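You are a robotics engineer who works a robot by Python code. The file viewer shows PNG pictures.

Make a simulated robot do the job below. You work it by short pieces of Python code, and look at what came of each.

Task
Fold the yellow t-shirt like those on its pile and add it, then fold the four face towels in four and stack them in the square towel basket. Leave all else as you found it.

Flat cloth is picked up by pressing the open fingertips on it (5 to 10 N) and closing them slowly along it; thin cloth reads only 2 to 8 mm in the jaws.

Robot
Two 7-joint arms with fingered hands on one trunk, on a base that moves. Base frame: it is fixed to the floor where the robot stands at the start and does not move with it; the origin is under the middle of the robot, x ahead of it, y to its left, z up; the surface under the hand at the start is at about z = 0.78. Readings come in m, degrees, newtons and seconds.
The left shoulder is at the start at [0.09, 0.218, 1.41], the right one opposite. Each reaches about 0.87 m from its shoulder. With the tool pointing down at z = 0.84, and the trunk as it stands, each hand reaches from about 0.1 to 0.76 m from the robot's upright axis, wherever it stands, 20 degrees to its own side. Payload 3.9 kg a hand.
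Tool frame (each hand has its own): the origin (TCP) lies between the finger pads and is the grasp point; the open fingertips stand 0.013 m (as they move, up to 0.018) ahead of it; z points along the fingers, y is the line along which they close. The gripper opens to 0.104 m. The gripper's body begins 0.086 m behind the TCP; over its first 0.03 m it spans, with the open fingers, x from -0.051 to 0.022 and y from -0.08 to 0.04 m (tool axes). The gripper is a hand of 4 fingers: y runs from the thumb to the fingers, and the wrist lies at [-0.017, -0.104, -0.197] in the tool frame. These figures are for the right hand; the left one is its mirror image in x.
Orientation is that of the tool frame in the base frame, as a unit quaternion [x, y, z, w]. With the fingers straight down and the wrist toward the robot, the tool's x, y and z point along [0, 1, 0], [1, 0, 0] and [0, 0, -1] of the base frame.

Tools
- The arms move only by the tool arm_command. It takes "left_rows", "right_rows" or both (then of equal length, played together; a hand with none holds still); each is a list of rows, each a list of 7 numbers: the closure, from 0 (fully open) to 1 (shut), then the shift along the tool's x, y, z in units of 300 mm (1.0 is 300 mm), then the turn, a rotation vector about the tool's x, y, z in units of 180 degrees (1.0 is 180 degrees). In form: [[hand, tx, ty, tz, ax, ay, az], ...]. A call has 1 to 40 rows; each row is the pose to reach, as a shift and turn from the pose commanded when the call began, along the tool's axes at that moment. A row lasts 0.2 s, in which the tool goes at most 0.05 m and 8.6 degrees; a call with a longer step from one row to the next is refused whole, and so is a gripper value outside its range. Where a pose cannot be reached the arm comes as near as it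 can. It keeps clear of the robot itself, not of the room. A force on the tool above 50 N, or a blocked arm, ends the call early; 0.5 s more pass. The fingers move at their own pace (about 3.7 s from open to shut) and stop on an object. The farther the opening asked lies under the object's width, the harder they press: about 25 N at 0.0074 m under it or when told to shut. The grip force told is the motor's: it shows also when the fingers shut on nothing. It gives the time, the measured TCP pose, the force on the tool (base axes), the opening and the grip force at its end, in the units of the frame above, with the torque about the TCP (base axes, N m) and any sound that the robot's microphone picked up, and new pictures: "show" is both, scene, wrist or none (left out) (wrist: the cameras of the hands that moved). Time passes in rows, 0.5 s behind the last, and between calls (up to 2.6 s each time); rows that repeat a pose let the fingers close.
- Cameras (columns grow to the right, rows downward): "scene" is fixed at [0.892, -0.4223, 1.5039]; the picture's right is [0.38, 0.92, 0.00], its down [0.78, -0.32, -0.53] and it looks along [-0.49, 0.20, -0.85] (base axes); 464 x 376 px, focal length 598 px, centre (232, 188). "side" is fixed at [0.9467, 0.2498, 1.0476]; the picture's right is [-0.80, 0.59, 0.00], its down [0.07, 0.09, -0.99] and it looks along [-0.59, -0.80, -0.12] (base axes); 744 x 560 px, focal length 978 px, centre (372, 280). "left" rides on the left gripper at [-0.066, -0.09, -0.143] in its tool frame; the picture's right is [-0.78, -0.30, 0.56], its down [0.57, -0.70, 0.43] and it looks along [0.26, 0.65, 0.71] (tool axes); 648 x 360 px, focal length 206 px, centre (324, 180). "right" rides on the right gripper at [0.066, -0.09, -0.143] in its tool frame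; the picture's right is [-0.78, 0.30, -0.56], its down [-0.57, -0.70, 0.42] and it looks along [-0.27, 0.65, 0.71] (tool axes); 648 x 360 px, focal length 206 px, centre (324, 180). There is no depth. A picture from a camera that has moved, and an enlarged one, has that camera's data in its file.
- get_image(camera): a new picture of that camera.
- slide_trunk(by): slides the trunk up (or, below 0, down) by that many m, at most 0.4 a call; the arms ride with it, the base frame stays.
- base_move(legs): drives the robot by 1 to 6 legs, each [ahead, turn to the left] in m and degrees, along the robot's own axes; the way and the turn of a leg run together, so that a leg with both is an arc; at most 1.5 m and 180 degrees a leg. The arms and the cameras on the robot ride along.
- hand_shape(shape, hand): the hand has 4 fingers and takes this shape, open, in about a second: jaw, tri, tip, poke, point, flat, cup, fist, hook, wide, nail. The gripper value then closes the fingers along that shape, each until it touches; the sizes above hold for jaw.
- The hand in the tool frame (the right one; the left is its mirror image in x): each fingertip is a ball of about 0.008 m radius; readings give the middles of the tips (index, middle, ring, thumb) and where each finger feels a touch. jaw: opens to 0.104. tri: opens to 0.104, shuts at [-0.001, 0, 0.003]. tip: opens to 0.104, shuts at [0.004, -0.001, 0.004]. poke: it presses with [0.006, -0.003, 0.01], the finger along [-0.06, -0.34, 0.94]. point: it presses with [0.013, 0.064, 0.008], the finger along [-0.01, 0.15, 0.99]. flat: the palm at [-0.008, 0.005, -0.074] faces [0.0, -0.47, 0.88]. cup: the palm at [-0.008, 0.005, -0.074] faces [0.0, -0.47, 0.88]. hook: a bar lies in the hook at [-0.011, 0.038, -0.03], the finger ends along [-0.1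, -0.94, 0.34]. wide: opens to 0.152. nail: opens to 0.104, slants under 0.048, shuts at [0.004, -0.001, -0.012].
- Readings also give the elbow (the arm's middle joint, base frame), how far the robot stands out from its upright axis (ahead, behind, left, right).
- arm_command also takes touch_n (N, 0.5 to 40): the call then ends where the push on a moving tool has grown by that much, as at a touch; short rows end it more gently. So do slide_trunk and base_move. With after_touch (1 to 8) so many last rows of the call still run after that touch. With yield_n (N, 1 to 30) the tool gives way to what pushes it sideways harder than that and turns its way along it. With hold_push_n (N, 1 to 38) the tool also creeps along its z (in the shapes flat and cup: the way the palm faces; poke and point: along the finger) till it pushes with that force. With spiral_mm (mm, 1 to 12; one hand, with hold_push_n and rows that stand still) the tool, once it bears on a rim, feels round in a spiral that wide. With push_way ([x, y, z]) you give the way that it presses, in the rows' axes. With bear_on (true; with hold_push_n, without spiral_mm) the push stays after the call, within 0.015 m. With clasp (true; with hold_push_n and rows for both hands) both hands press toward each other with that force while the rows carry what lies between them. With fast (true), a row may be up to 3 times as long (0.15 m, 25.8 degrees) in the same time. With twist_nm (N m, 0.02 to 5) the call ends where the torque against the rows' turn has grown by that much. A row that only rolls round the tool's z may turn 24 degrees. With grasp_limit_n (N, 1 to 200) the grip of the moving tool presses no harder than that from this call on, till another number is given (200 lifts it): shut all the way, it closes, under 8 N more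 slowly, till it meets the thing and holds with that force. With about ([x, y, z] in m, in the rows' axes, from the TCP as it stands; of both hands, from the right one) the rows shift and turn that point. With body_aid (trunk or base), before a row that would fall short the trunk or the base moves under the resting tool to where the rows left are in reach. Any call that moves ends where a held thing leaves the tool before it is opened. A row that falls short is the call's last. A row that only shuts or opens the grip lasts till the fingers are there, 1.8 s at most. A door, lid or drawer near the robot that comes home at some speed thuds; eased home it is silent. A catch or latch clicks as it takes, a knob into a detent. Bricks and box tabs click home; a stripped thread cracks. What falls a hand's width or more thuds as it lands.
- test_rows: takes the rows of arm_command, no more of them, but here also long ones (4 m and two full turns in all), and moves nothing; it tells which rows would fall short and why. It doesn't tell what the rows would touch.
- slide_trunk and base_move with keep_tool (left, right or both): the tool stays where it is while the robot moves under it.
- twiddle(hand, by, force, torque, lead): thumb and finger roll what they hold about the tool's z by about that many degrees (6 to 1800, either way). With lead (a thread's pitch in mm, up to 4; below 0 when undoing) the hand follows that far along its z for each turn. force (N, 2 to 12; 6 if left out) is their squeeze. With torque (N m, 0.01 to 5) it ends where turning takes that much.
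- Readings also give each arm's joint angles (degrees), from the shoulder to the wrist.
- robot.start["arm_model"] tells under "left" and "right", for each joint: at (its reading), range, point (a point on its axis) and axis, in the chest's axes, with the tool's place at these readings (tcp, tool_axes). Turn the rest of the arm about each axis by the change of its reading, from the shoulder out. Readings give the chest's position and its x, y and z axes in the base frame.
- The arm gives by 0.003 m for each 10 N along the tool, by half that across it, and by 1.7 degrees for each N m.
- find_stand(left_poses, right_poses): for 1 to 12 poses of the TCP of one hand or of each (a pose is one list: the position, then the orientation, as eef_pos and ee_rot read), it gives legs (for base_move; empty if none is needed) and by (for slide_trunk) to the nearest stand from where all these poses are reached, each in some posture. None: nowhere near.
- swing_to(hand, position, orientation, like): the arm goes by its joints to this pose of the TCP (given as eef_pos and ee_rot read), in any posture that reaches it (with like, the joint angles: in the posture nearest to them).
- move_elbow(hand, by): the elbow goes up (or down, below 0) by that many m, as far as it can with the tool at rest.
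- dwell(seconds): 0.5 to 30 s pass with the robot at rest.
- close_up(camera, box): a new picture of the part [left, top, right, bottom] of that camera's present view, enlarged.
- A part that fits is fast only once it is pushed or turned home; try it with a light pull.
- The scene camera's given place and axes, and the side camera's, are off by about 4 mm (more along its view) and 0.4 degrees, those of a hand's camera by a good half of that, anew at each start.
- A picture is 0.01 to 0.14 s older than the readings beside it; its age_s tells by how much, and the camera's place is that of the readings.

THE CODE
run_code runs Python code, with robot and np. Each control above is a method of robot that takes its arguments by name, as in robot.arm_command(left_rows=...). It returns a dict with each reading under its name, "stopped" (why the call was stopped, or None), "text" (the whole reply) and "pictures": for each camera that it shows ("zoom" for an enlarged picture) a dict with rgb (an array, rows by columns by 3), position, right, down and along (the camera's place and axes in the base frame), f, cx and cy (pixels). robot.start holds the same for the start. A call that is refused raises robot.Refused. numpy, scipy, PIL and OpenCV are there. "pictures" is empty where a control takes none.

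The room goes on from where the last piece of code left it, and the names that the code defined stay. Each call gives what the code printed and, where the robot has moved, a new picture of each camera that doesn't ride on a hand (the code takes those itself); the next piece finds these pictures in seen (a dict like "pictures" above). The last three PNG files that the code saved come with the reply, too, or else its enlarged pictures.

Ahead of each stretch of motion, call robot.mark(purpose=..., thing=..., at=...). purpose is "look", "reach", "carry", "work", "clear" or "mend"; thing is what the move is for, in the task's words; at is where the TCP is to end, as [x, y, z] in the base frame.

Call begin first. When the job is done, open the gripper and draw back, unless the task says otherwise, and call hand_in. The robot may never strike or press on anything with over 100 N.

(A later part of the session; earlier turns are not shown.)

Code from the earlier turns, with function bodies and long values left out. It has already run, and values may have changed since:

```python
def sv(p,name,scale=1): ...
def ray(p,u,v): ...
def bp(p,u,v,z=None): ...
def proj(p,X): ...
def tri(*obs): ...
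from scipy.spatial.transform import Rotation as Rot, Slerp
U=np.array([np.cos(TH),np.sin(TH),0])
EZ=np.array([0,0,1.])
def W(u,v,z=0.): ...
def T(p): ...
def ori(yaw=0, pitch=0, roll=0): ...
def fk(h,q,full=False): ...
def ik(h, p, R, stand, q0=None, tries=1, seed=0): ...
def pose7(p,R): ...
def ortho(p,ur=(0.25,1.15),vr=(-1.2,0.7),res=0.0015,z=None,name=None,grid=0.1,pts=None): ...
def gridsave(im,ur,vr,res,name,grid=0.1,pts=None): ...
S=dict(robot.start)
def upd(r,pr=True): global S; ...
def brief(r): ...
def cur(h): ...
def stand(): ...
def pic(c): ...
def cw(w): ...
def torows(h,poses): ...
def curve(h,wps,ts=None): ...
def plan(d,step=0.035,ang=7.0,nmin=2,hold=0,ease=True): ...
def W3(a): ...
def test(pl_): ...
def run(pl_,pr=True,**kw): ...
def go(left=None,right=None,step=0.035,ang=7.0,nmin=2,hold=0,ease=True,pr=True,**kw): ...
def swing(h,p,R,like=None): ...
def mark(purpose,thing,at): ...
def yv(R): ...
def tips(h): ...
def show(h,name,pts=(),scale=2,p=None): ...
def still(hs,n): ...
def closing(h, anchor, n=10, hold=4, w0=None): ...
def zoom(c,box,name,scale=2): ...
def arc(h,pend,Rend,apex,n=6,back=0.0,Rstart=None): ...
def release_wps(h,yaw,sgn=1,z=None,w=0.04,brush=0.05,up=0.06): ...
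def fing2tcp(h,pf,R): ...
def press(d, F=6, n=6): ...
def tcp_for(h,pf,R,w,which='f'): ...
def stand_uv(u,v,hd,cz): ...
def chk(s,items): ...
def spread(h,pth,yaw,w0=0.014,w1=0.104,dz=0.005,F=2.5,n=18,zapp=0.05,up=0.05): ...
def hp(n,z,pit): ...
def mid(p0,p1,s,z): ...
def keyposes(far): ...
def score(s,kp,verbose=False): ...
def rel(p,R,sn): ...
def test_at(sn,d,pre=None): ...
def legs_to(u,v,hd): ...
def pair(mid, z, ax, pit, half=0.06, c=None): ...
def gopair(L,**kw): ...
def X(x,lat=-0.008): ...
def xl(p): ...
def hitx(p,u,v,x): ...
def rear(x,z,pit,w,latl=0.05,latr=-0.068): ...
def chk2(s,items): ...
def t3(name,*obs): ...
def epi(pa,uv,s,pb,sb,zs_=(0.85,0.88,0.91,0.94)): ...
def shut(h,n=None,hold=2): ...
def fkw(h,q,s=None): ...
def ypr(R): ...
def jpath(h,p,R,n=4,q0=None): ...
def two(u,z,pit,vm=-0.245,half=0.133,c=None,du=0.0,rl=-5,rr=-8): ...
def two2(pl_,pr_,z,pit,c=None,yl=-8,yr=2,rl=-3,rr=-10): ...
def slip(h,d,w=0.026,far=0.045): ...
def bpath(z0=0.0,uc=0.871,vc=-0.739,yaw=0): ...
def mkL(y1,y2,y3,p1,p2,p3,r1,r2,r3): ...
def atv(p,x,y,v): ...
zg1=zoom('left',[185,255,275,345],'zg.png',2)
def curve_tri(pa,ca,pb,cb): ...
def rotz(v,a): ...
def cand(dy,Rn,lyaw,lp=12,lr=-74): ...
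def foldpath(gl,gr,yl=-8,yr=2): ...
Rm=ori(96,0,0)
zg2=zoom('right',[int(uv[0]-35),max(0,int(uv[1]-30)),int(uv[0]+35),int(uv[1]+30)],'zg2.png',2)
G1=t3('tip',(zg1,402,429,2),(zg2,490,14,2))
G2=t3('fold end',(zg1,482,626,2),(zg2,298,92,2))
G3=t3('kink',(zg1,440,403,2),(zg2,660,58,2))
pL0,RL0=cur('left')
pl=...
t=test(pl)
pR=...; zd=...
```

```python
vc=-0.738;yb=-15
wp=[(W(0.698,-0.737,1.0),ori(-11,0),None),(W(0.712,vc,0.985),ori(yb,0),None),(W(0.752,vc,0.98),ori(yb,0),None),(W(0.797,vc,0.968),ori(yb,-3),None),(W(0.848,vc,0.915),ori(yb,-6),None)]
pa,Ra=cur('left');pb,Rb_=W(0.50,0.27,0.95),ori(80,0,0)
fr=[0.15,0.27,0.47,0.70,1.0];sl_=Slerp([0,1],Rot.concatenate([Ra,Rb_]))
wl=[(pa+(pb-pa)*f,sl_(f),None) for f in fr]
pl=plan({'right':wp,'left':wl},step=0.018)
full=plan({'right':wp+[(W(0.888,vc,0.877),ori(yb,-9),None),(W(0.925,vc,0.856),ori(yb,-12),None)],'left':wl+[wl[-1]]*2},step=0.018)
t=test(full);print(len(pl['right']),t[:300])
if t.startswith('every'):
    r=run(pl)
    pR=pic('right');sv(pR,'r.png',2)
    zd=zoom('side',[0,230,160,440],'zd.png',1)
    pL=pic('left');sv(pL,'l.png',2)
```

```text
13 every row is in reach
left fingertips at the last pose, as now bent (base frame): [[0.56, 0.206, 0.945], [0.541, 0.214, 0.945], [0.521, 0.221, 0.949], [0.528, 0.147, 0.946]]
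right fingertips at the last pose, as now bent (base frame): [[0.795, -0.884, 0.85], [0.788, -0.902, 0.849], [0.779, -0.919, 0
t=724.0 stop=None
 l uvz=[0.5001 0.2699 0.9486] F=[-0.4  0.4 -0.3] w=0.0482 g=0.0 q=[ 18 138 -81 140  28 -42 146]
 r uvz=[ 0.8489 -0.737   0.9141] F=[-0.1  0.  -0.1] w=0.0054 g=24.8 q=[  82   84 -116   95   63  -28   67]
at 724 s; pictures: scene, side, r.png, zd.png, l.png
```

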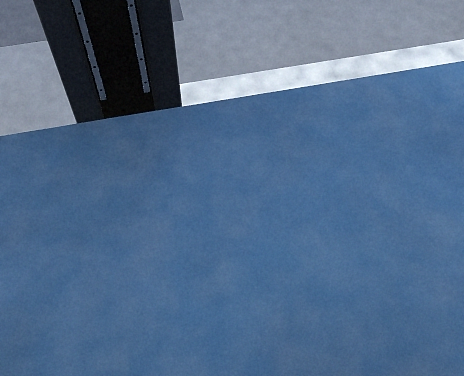

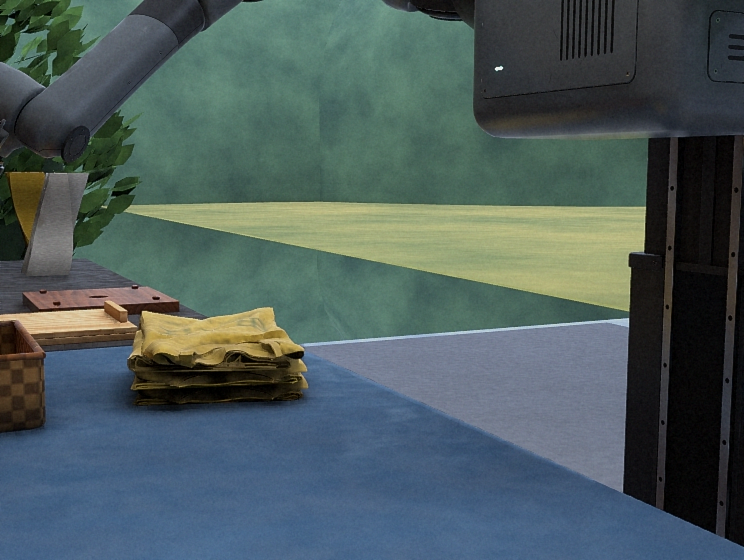

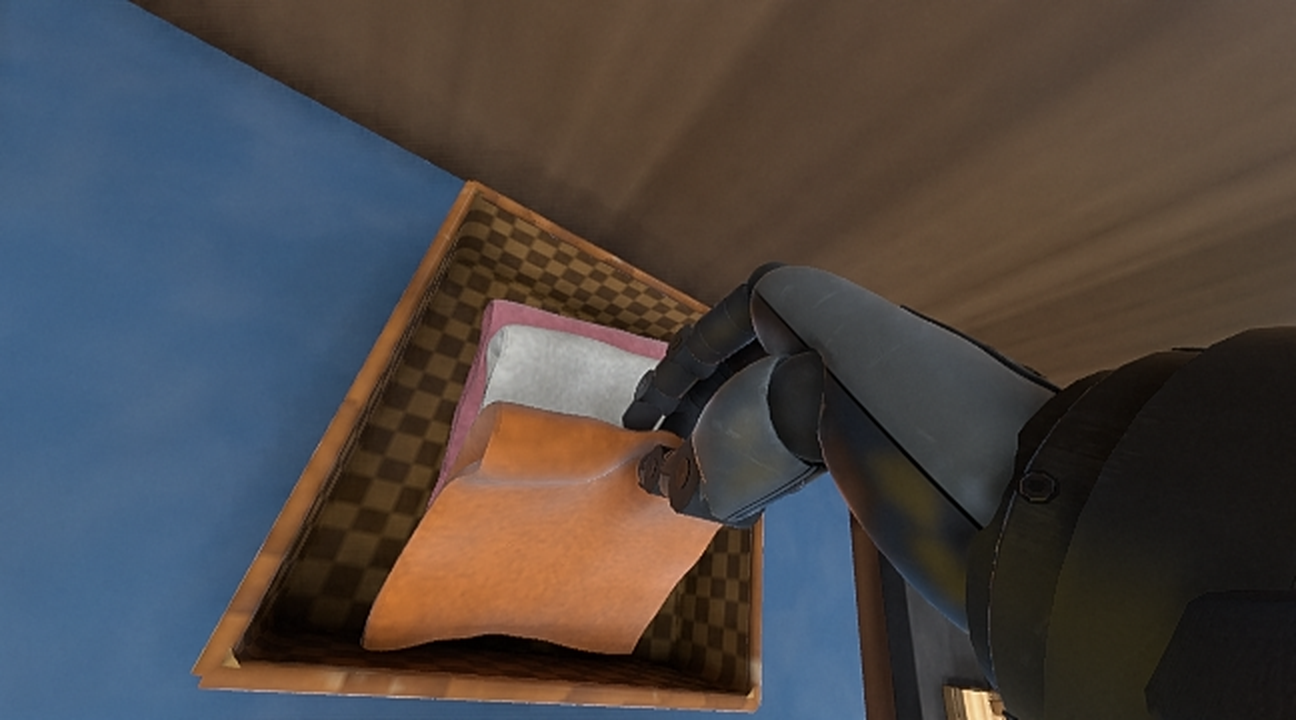

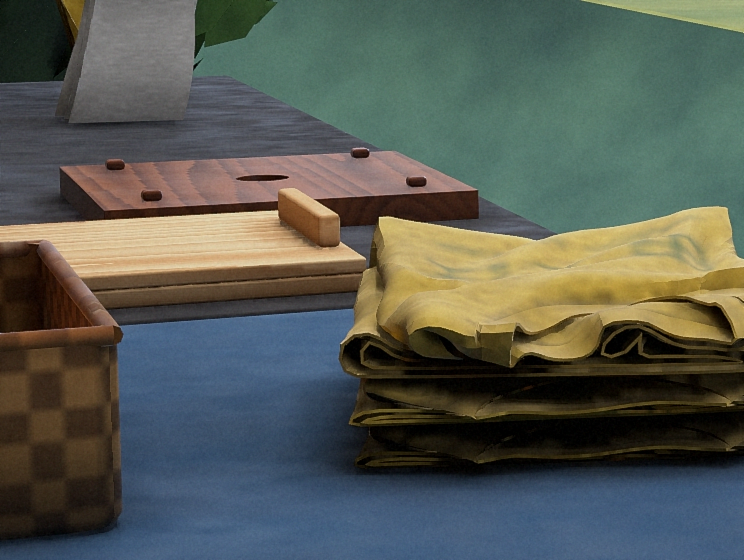

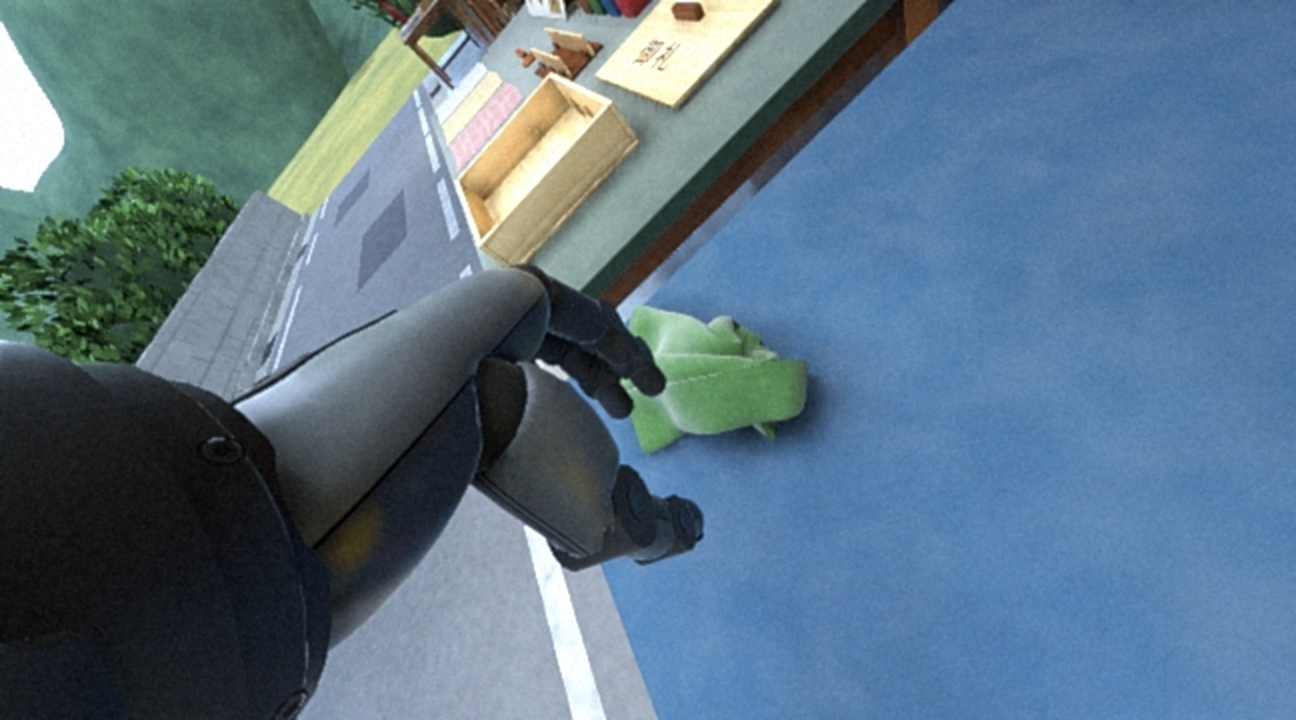

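```python
pl=plan({'right':[(W(0.888,vc,0.877),ori(yb,-9),None),(W(0.922,vc,0.855),ori(yb,-11),None)]},step=0.016,hold=1)
r=run(pl)
pR=pic('right');sv(pR,'r.png',2)
ortho(pR,(0.72,1.02),(-0.88,-0.60),0.0004,0.842,'or.png',0.05)
```

```text
t=726.3 stop=None
 l uvz=[0.5002 0.2701 0.9487] F=[-0.4  0.   0. ] w=0.0482 g=0.1 q=[ 18 138 -81 140  28 -43 146]
 r uvz=[ 0.9206 -0.7392  0.8556] F=[-0.8  0.1  0.8] w=0.0054 g=25.1 q=[  74   59 -110   60   96  -32   37]
at 726 s; pictures: scene, side, r.png, or.png
```

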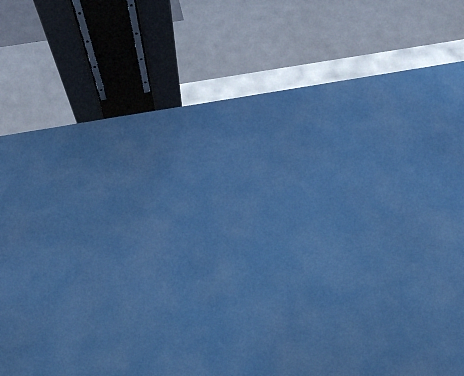

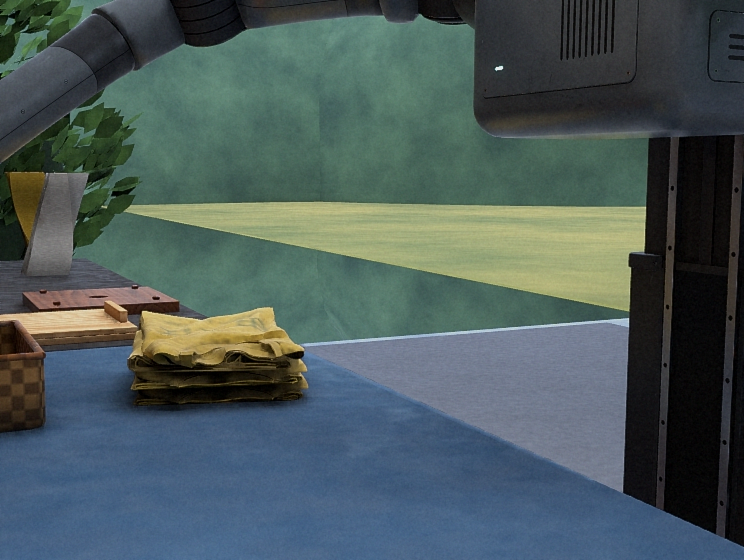

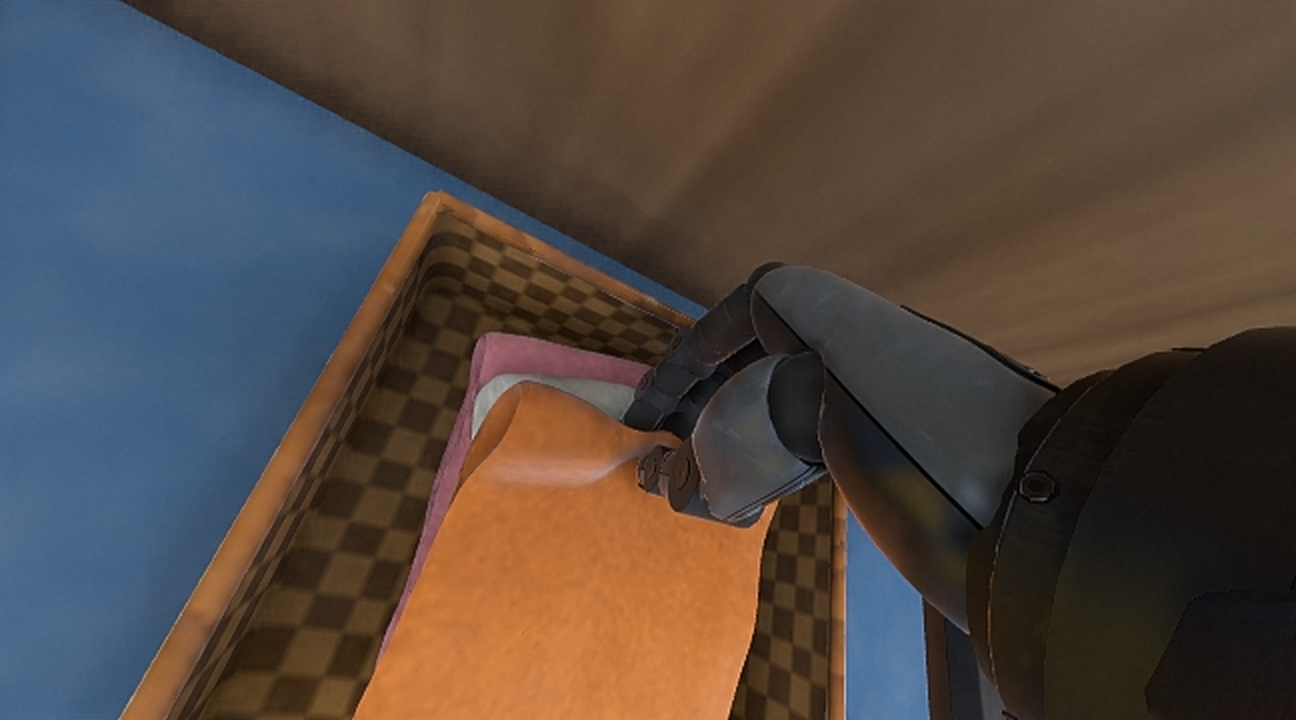

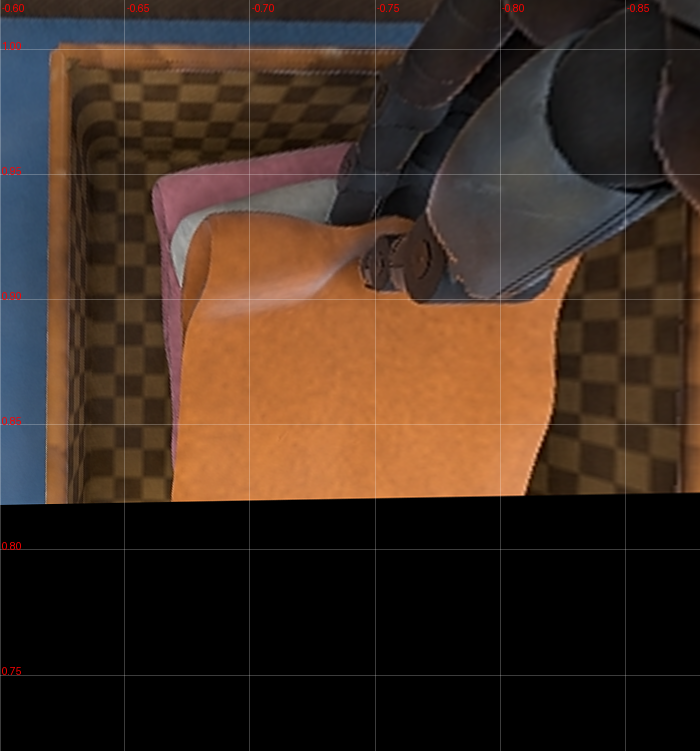

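```python
p,Rb=cur('right');yy=yv(Rb)
pl={'right':[(p-yy*0.010*i/6,Rb,1-(1-cw(0.036))*i/6) for i in range(1,7)]}
pl['right']+=[pl['right'][-1]]*2
mark('clear','orange face towel',W(0.86,-0.80,0.99))
r=run(pl,touch_n=8)
if not r['stopped']:
    p,_=cur('right')
    r=go(right=[(p+0.052*EZ+0.002*U,Rb,None),(W(0.86,-0.80,0.995),ori(5,-12),None)],step=0.025,hold=1)
    pR=pic('right');sv(pR,'r.png',2)
    ortho(pR,(0.72,1.02),(-0.88,-0.60),0.0004,0.845,'or.png',0.05)
    zg3=zoom('left',[300,140,420,240],'zg.png',2)
```

```text
t=728.2 stop=None
 l uvz=[0.5003 0.27   0.9486] F=[-0.4  0.   0. ] w=0.0482 g=0.0 q=[ 18 138 -81 140  28 -43 146]
 r uvz=[ 0.9121 -0.7363  0.8549] F=[ 0.1 -0.2  0.5] w=0.0346 g=0.0 q=[  75   61 -112   65   93  -30   42]
t=730.3 stop=None
 l uvz=[0.501  0.2699 0.9488] F=[-0.5  0.3 -0.1] w=0.0482 g=0.0 q=[ 18 138 -82 141  28 -43 146]
 r uvz=[ 0.8601 -0.7998  0.9951] F=[0.  0.  0.4] w=0.0349 g=0.0 q=[  83   83 -101   76  110  -45   -1]
at 730 s; pictures: scene, side, r.png, or.png, zg.png
```

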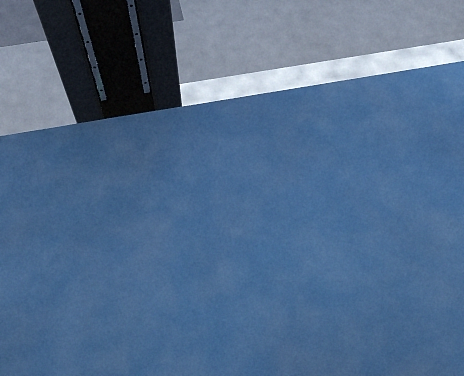

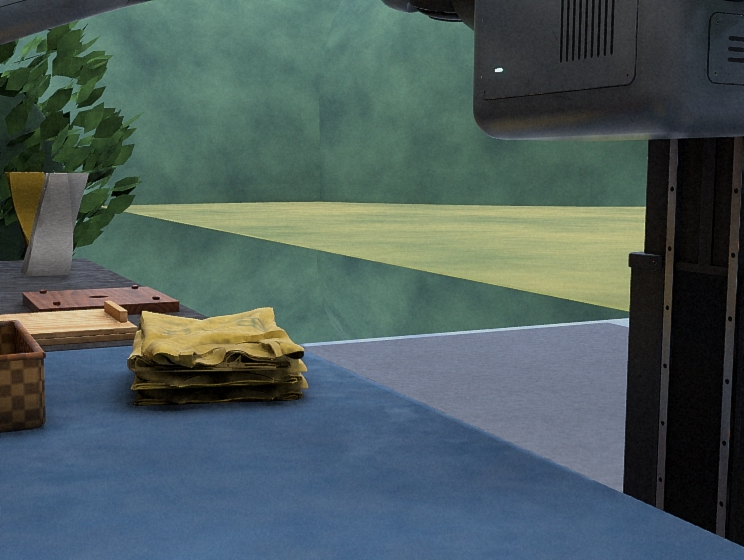

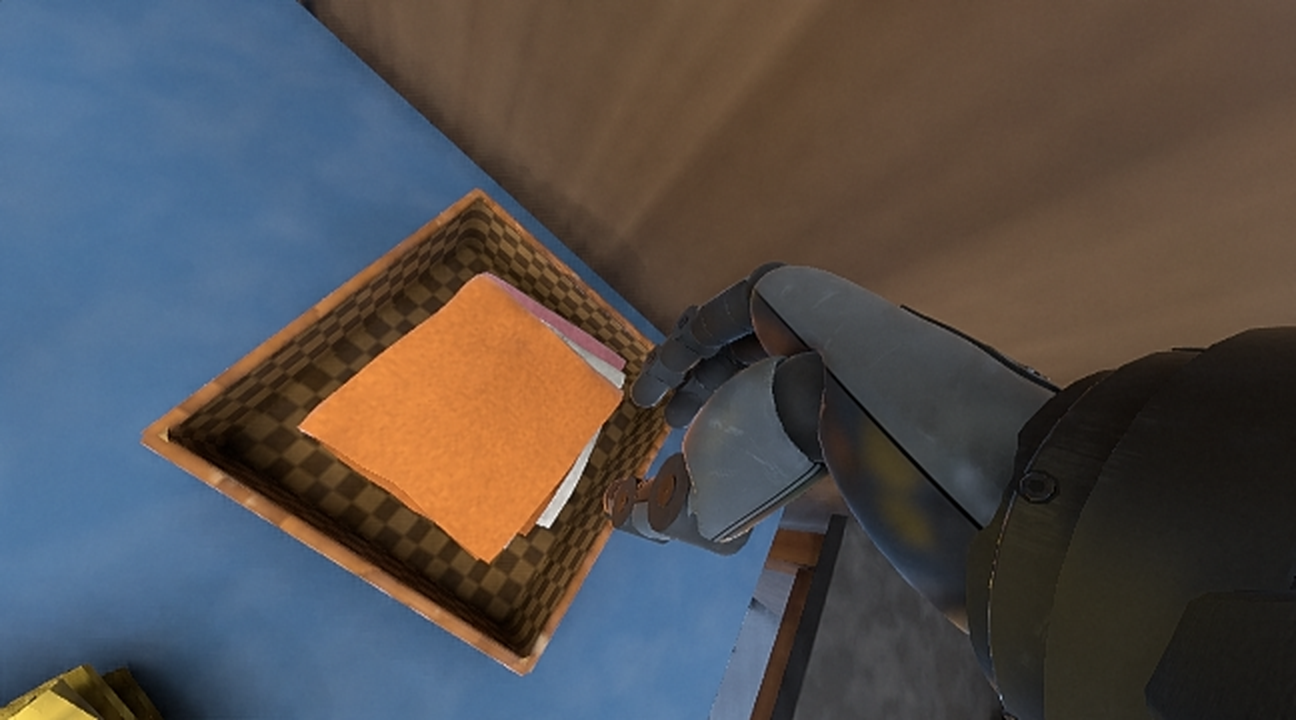

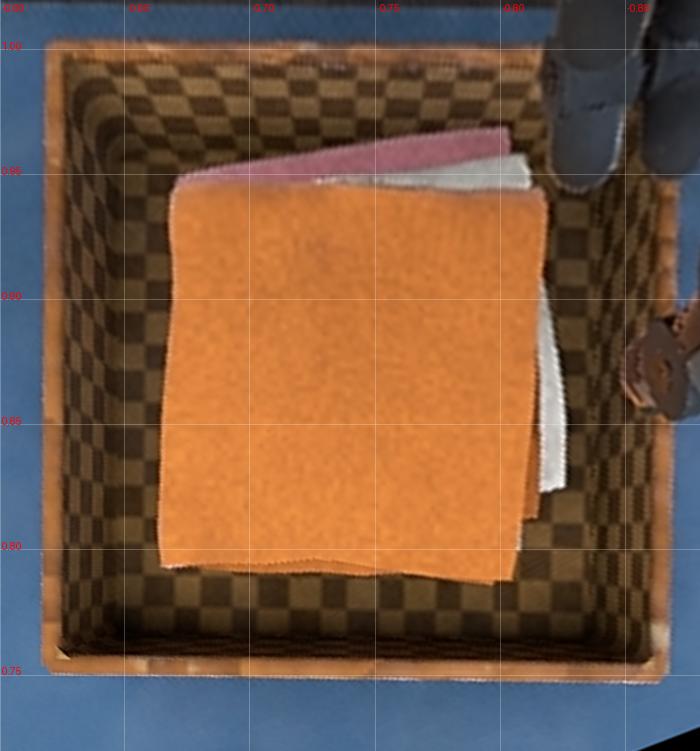

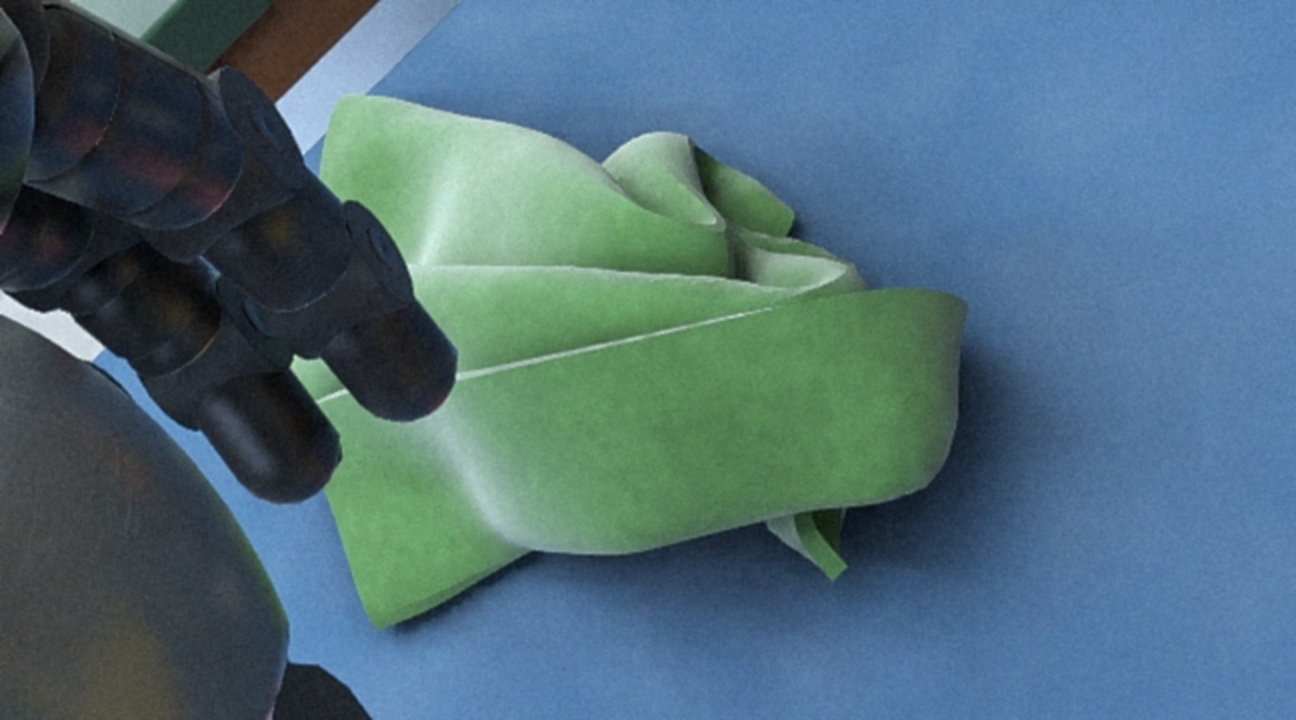

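```python
mark('reach','green face towel',W(0.48,0.38,0.82))
Rh=ori(58,-22,-12);tgG=W(0.478,0.378,0.822)
hov=tgG-0.07*Rh.apply([0,0,1]);print(np.round(T(hov),3))
pl=plan({'left':[(W(0.50,0.35,0.925),ori(68,-12,-6),None),(hov,Rh,cw(0.045))],
         'right':[(W(0.80,-0.62,1.01),ori(10,-5,25),None),(W(0.75,-0.48,0.97),ori(10,0,55),cw(0.04))]},step=0.033,hold=1)
full={'left':pl['left']+[(tgG-0.035*Rh.apply([0,0,1]),Rh,0.6),(tgG,Rh,0.6),(tgG-0.015*EZ,Rh,0.6)],'right':pl['right']+[pl['right'][-1]]*3}
t=test(full);print(len(pl['left']),t[:300])
if t.startswith('every'):
    r=run(pl)
    zg4=zoom('left',[270,140,450,320],'zg.png',2)
    show('left','l.png',[G1,G2,G3],scale=2)
    pR=pic('right');uv,_=proj(pR,G1);zg5=zoom('right',[int(uv[0]-30),int(uv[1]-25),int(uv[0]+30),int(uv[1]+20)],'zr.png',2)
```

```text
[0.479 0.407 0.885]
13 every row is in reach
left fingertips at the last pose, as now bent (base frame): [[0.562, 0.304, 0.793], [0.547, 0.317, 0.789], [0.531, 0.331, 0.788], [0.514, 0.265, 0.817]]
right fingertips at the last pose, as now bent (base frame): [[0.681, -0.595, 0.975], [0.682, -0.606, 0.959], [0.649, -0.664,
t=733.4 stop=None
 l uvz=[0.4786 0.4074 0.8853] F=[-0.3  0.2  0. ] w=0.0454 g=0.1 q=[-21 118 -62  86  28  24 135]
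 r uvz=[ 0.7511 -0.4799  0.97  ] F=[-0.9  0.3  0.6] w=0.0382 g=0.1 q=[ 47  89 -69 110 163 -21 -20]
at 733 s; pictures: scene, side, zg.png, l.png, zr.png
```

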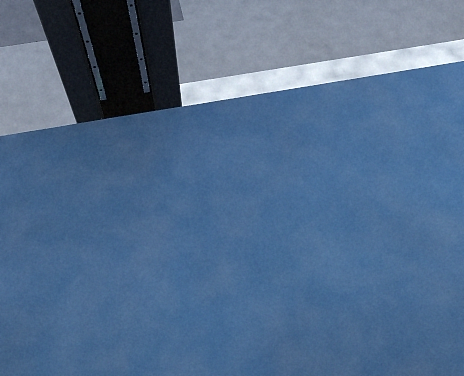

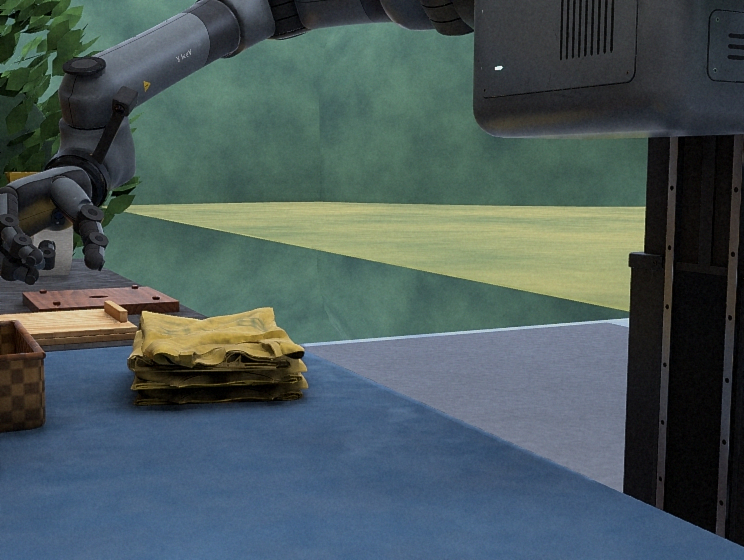

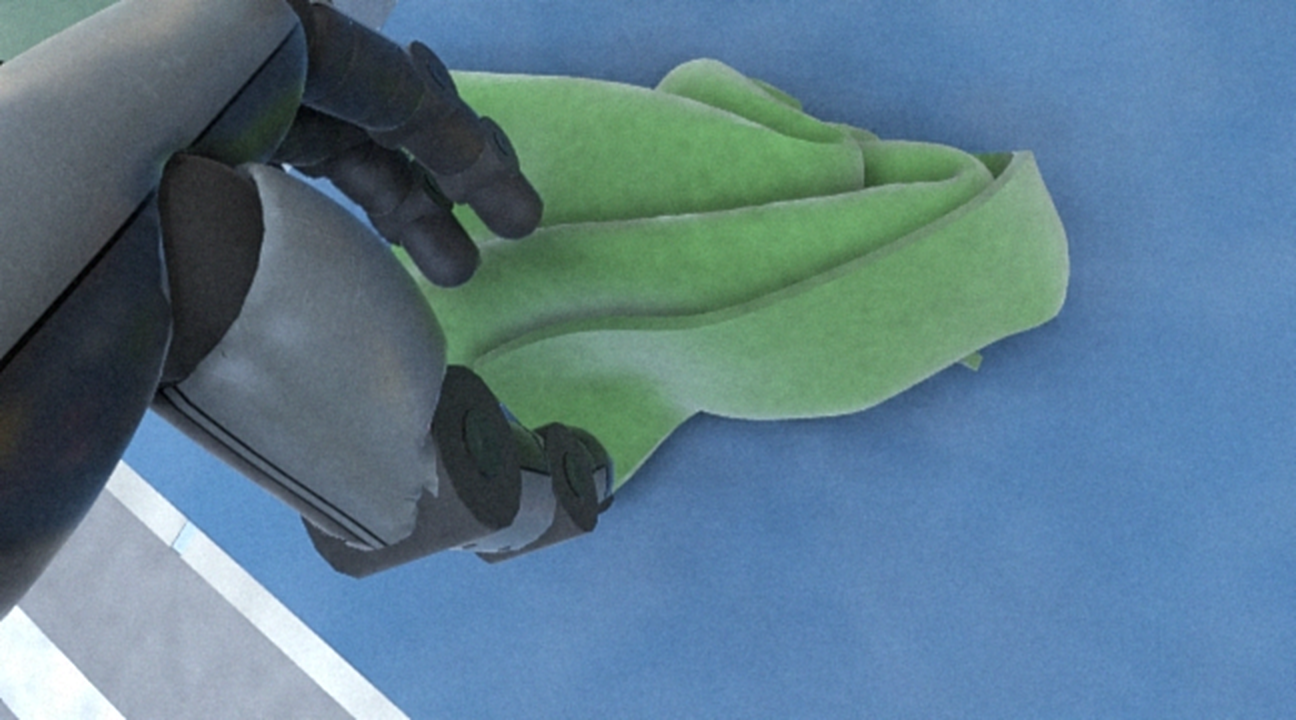

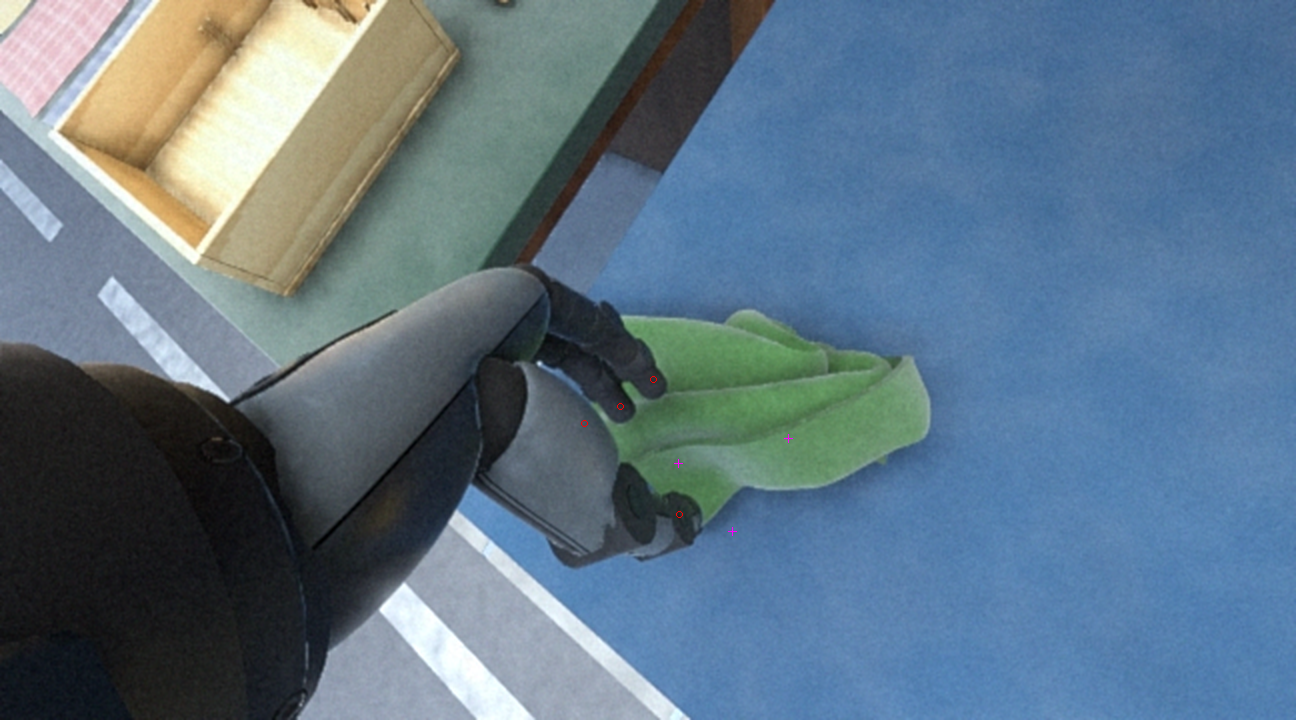

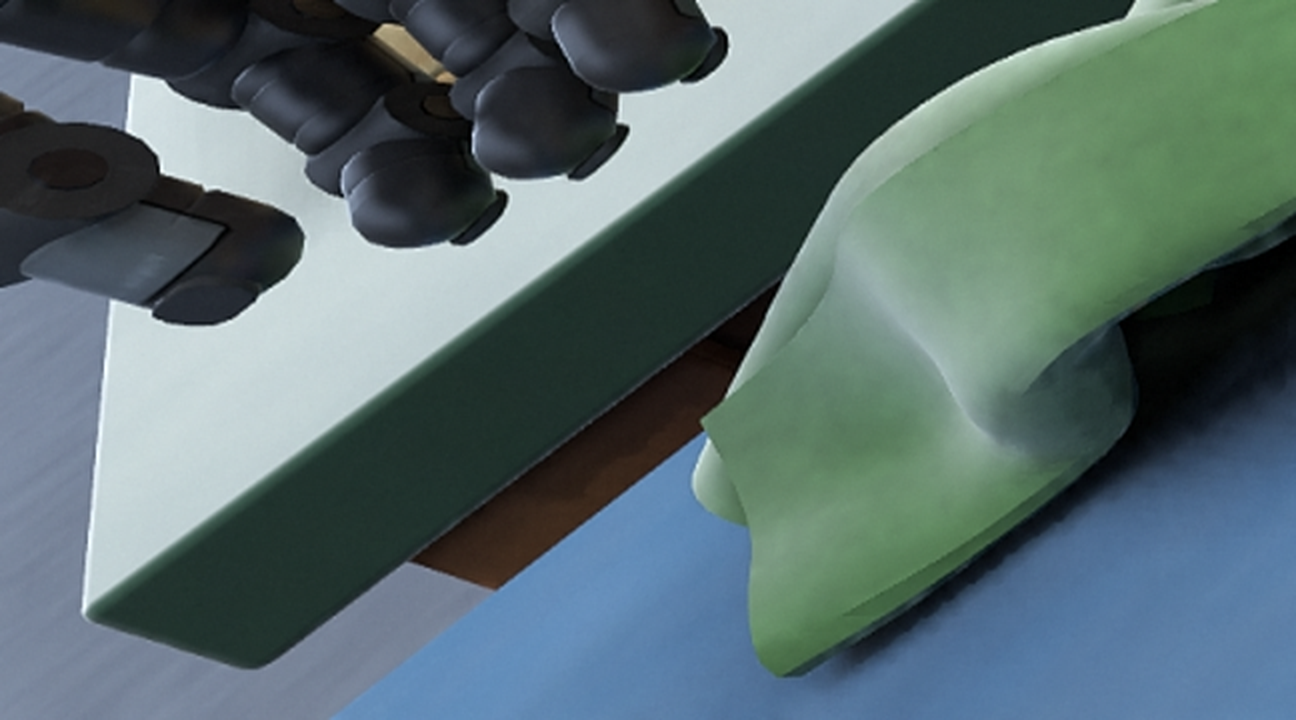

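```python
tl=tips('left');print([np.round(proj(zg5,t)[0]*2) for t in tl])
off=np.mean([np.array(a)-proj(zg5,t)[0]*2 for a,t in zip([(635,35),(550,122),(425,190),(245,255)],tl)],0);print(off)
def o5(x,y): return (zg5,x-off[0],y-off[1],2)
G1=t3('tip LL',(zg4,475,362,2),(zg1,402,429,2))
G1=t3('tip all',(zg4,475,362,2),(zg1,402,429,2),o5(702,420))
G2=t3('fold end',(zg1,482,626,2),(zg3,383,627,2),o5(785,676))
def curve_tri2(pa,ca,pb,cb,o=(0,0)):
    cb=np.array(cb,float)-np.array(o);cc=np.vstack([np.linspace(cb[i],cb[i+1],20) for i in range(len(cb)-1)]);out=[]
    for q in ca:
        best=min(((np.abs(tri((pa,q[0]/2,q[1]/2),(pb,c[0]/2,c[1]/2))[1]).max(),i) for i,c in enumerate(cc)))
        X=tri((pa,q[0]/2,q[1]/2),(pb,cc[best[1]][0]/2,cc[best[1]][1]/2))[0];print(q,np.round(T(X),3),round(best[0],1));out.append(X)
    return out
E=curve_tri2(zg4,[(520,343),(580,329),(650,330),(720,322)],zg5,[(702,420),(760,368),(810,310),(835,250),(860,195),(940,125),(1050,62),(1150,15)],off)
print('hump');H=curve_tri2(zg4,[(480,245),(540,228),(650,216)],zg5,[(693,485),(725,400),(790,265),(850,165),(930,95),(1040,40),(1130,15)],off)
```

```text
[array([468.,  93.]), array([354., 188.]), array([238., 256.]), array([  2., 321.])]
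[198.37683981 -64.13978696]
tip LL [0.455 0.426 0.814] 5.1
tip all [0.455 0.425 0.816] 6.8
fold end [0.438 0.374 0.79 ] 2.3
(520, 343) [0.47  0.417 0.822] 0.4
(580, 329) [0.483 0.403 0.83 ] 0.4
(650, 330) [0.493 0.385 0.839] 0.3
(720, 322) [0.504 0.371 0.847] 0.2
hump
(480, 245) [0.488 0.44  0.831] 0.2
(540, 228) [0.501 0.425 0.837] 0.6
(650, 216) [0.519 0.4   0.844] 0.3
at 733 s; pictures: none, as the robot has not moved
```

```python
Rg=ori(66,-3,-4)
mark('reach','green face towel',W(0.468,0.394,0.80))
pl=plan({'left':[(W(0.469,0.396,0.845),Rg,cw(0.06))]},step=0.012,ang=4,nmin=5)
t=test({'left':pl['left']+[(W(0.468,0.394,0.815),Rg,0.5),(W(0.468,0.394,0.79),Rg,0.5)]});print(len(pl['left']),t[:200])
if t.startswith('every'):
    r=run(pl)
    r=go(left=[(W(0.468,0.394,0.788),Rg,None)],step=0.01,touch_n=3,ease=False)
    zg4=zoom('left',[270,140,450,320],'zg.png',2)
    zg5=zoom('right',[int(uv[0]-30),int(uv[1]-25),int(uv[0]+30),int(uv[1]+20)],'zr.png',2)
```

```text
7 left hand would fall short: row 8, 9 (row 8: joint 1, 5 at its end (1 is at the shoulder); short by 0.031 m and 1.0 degrees; another posture of the arm reaches the last pose; with body_aid the robot l
at 733 s; pictures: scene, side
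```

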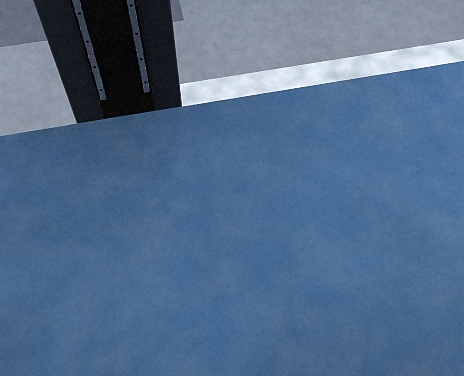

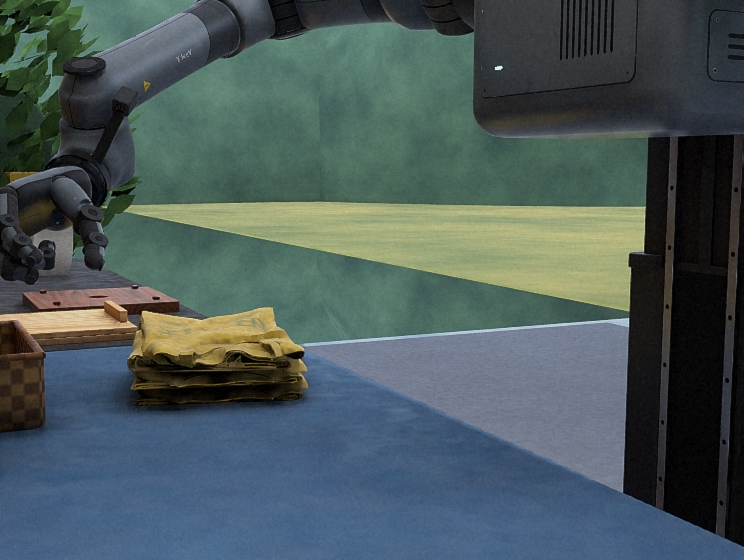

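```python
print(S['left_joint angles'],np.round(T(np.array(S['left_elbow'])),3))
def trial(yw,pt,rl):
    Rg=ori(yw,pt,rl)
    pl=plan({'left':[(W(0.469,0.396,0.845),Rg,cw(0.06)),(W(0.468,0.394,0.79),Rg,None),(W(0.47,0.394,0.86),Rg,None),(W(0.55,0.33,1.0),ori(40,5,-12),None),(W(0.70,0.10,1.12),ori(15,24,-16),None),(W(0.816,-0.15,1.14),ori(0,30,-20),None)]},step=0.02,ang=5)
    return len(pl['left']),test({'left':pl['left'][:40]}).split('\n')[0][:160]
for a in [(66,-10,-8),(62,-15,-10),(58,-8,-12),(55,-5,-5),(66,-12,0),(70,-5,-12),(60,-20,-10),(50,-10,-10)]:
    print(a,trial(*a))
```

```text
[-21.3, 118.2, -62.1, 86.5, 28.0, 23.9, 134.8] [0.318 0.199 1.356]
(66, -10, -8) (49, 'left hand would fall short: row 5, 6, 7, 8, 25, 26, 27, 28, 29, 30, 31, 32, 33, 34, 35, 36, 37, 38, 39, 40 (row 5: joint 1, 5 at its end (1 is at the shoulder);')
(62, -15, -10) (48, 'left hand would fall short: row 4, 5, 6, 7, 24, 25, 26, 27, 28, 29, 30, 31, 32, 33, 34, 35, 36, 37, 38, 39, 40 (row 4: joint 1 at its end (1 is at the shoulder)')
(58, -8, -12) (48, 'left hand would fall short: row 25, 26, 27, 28, 29, 30, 31, 32, 33, 34, 35, 36, 37, 38, 39, 40 (row 25: joint 2, 5 at its end (1 is at the shoulder); short by 0')
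(55, -5, -5) (49, 'left hand would fall short: row 6, 7, 8, 26, 27, 28, 29, 30, 31, 32, 33, 34, 35, 36, 37, 38, 39, 40 (row 6: joint 1, 5 at its end (1 is at the shoulder); short ')
(66, -12, 0) (49, 'every row is in reach')
(70, -5, -12) (50, 'left hand would fall short: row 6, 7, 8, 9, 26, 27, 28, 29, 30, 31, 32, 33, 34, 35, 36, 37, 38, 39, 40 (row 6: joint 1, 5 at its end (1 is at the shoulder); sho')
(60, -20, -10) (48, 'every row is in reach')
(50, -10, -10) (49, 'left hand would fall short: row 25, 26, 27, 28, 29, 30, 31, 32, 33, 34, 35, 36, 37, 38, 39, 40 (row 25: joint 2, 5 at its end (1 is at the shoulder); short by 0')
at 733 s; pictures: scene, side
```

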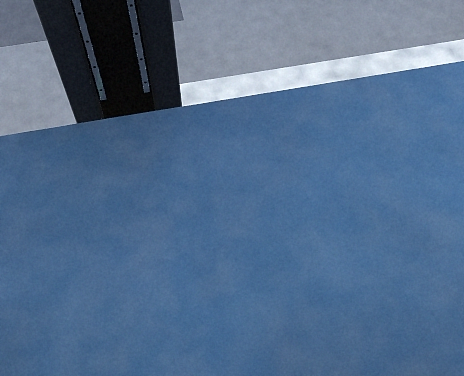

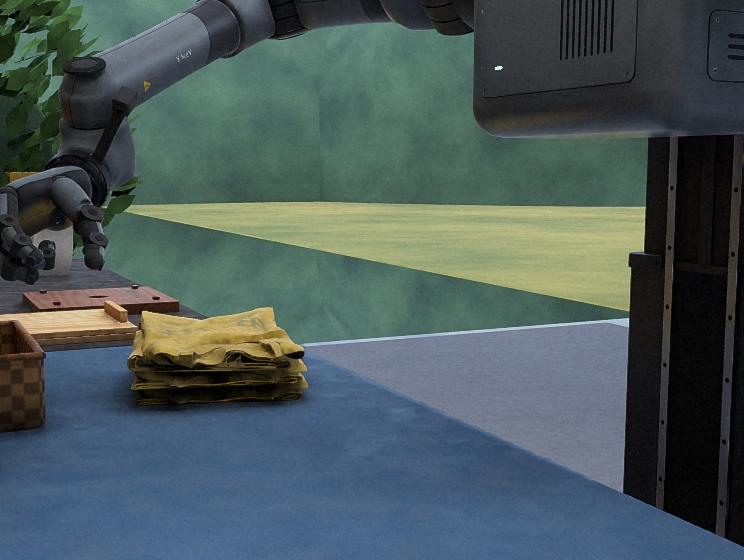

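```python
def trial2(via,fin):
    Rg=ori(*fin)
    w=[(W(0.474,0.40,0.868),ori(*via),cw(0.055)),(W(0.469,0.396,0.845),Rg,cw(0.06)),(W(0.468,0.394,0.79),Rg,None)]
    pl=plan({'left':w+[(W(0.47,0.394,0.86),Rg,None),(W(0.55,0.33,1.0),ori(40,5,-12),None),(W(0.70,0.10,1.12),ori(15,24,-16),None)]},step=0.022,ang=5)
    return len(pl['left']),test({'left':pl['left'][:40]}).split('\n')[0][:120]
for via,fin in [((62,-14,0),(66,-3,4)),((64,-14,2),(66,-2,0)),((64,-12,5),(66,0,0)),((66,-15,0),(66,-4,0)),((68,-15,0),(68,-2,-2)),((62,-12,6),(64,0,6))]:
    print(via,fin,trial2(via,fin))
```

```text
(62, -14, 0) (66, -3, 4) (34, 'every row is in reach')
(64, -14, 2) (66, -2, 0) (34, 'left hand would fall short: row 8, 9 (row 8: joint 7 at its end (1 is at the shoulder); short by 0.016 m and 0.0 degrees')
(64, -12, 5) (66, 0, 0) (35, 'left hand would fall short: row 9, 10 (row 9: joint 3, 7 at its end (1 is at the shoulder); short by 0.018 m and 0.0 deg')
(66, -15, 0) (66, -4, 0) (34, 'every row is in reach')
(68, -15, 0) (68, -2, -2) (34, 'left hand would fall short: row 8, 9, 10 (row 8: joint 3, 7 at its end (1 is at the shoulder); short by 0.02 m and 1.0 d')
(62, -12, 6) (64, 0, 6) (35, 'every row is in reach')
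at 733 s; pictures: scene, side
```

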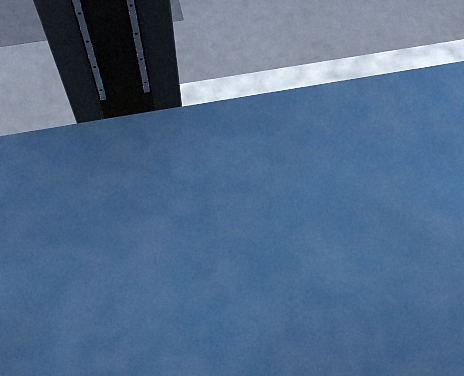

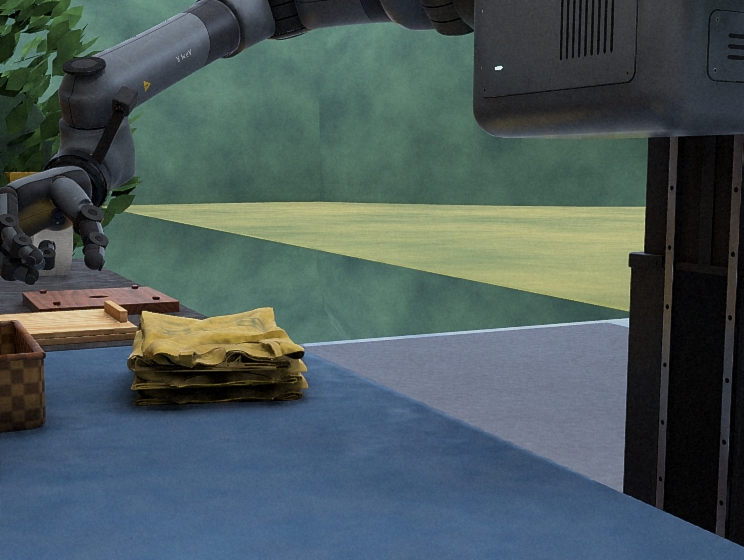

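```python
Rg=ori(64,-1,5)
w=[(W(0.474,0.40,0.868),ori(62,-12,5),cw(0.055)),(W(0.469,0.396,0.845),Rg,cw(0.06))]
pl=plan({'left':w},step=0.022,ang=5)
t=test(plan({'left':w+[(W(0.468,0.394,0.788),Rg,None)]},step=0.015,ang=5));print(t[:100])
if t.startswith('every'):
    r=run(pl)
    pl=plan({'left':[(W(0.468,0.394,0.788),Rg,None)]},step=0.01,ease=False);t=test(pl);print(t[:200])
    if t.startswith('every'):
        r=run(pl,touch_n=3)
    zg4=zoom('left',[270,140,450,320],'zg.png',2)
    zg5=zoom('right',[int(uv[0]-30),int(uv[1]-25),int(uv[0]+30),int(uv[1]+20)],'zr.png',2)
```

```text
every row is in reach
left fingertips at the last pose, as now bent (base frame): [[0.555, 0.326, 0.
t=735.6 stop=None
 l uvz=[0.4686 0.3966 0.8454] F=[-0.5  0.4  0. ] w=0.0598 g=0.0 q=[ -2 117 -78 103  -3 -20 158]
 r uvz=[ 0.7512 -0.4791  0.9704] F=[-0.7  0.6  0.5] w=0.0382 g=0.1 q=[ 48  89 -69 110 163 -21 -20]
every row is in reach
left fingertips at the last pose, as now bent (base frame): [[0.559, 0.331, 0.782], [0.542, 0.343, 0.784], [0.525, 0.357, 0.79], [0.505, 0.276, 0.786]]
t=738.2 stop=stopped in row 6 (left hand): the force on the tool changed by as much as was asked; the commanded pose now lies on the row's line, as far along as the tool got
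 l uvz=[0.4691 0.3939 0.8021] F=[-0.5  0.5  1.9] w=0.0608 g=0.2 q=[ -2 109 -78  97  -5 -23 157]
 r uvz=[ 0.7513 -0.479   0.9703] F=[-0.5  0.7  0.6] w=0.0382 g=0.0 q=[ 48  89 -69 110 163 -21 -20]
  off left [ 0.0011 -0.0001  0.0141] 0.2
at 738 s; pictures: scene, side, zg.png, zr.png
```

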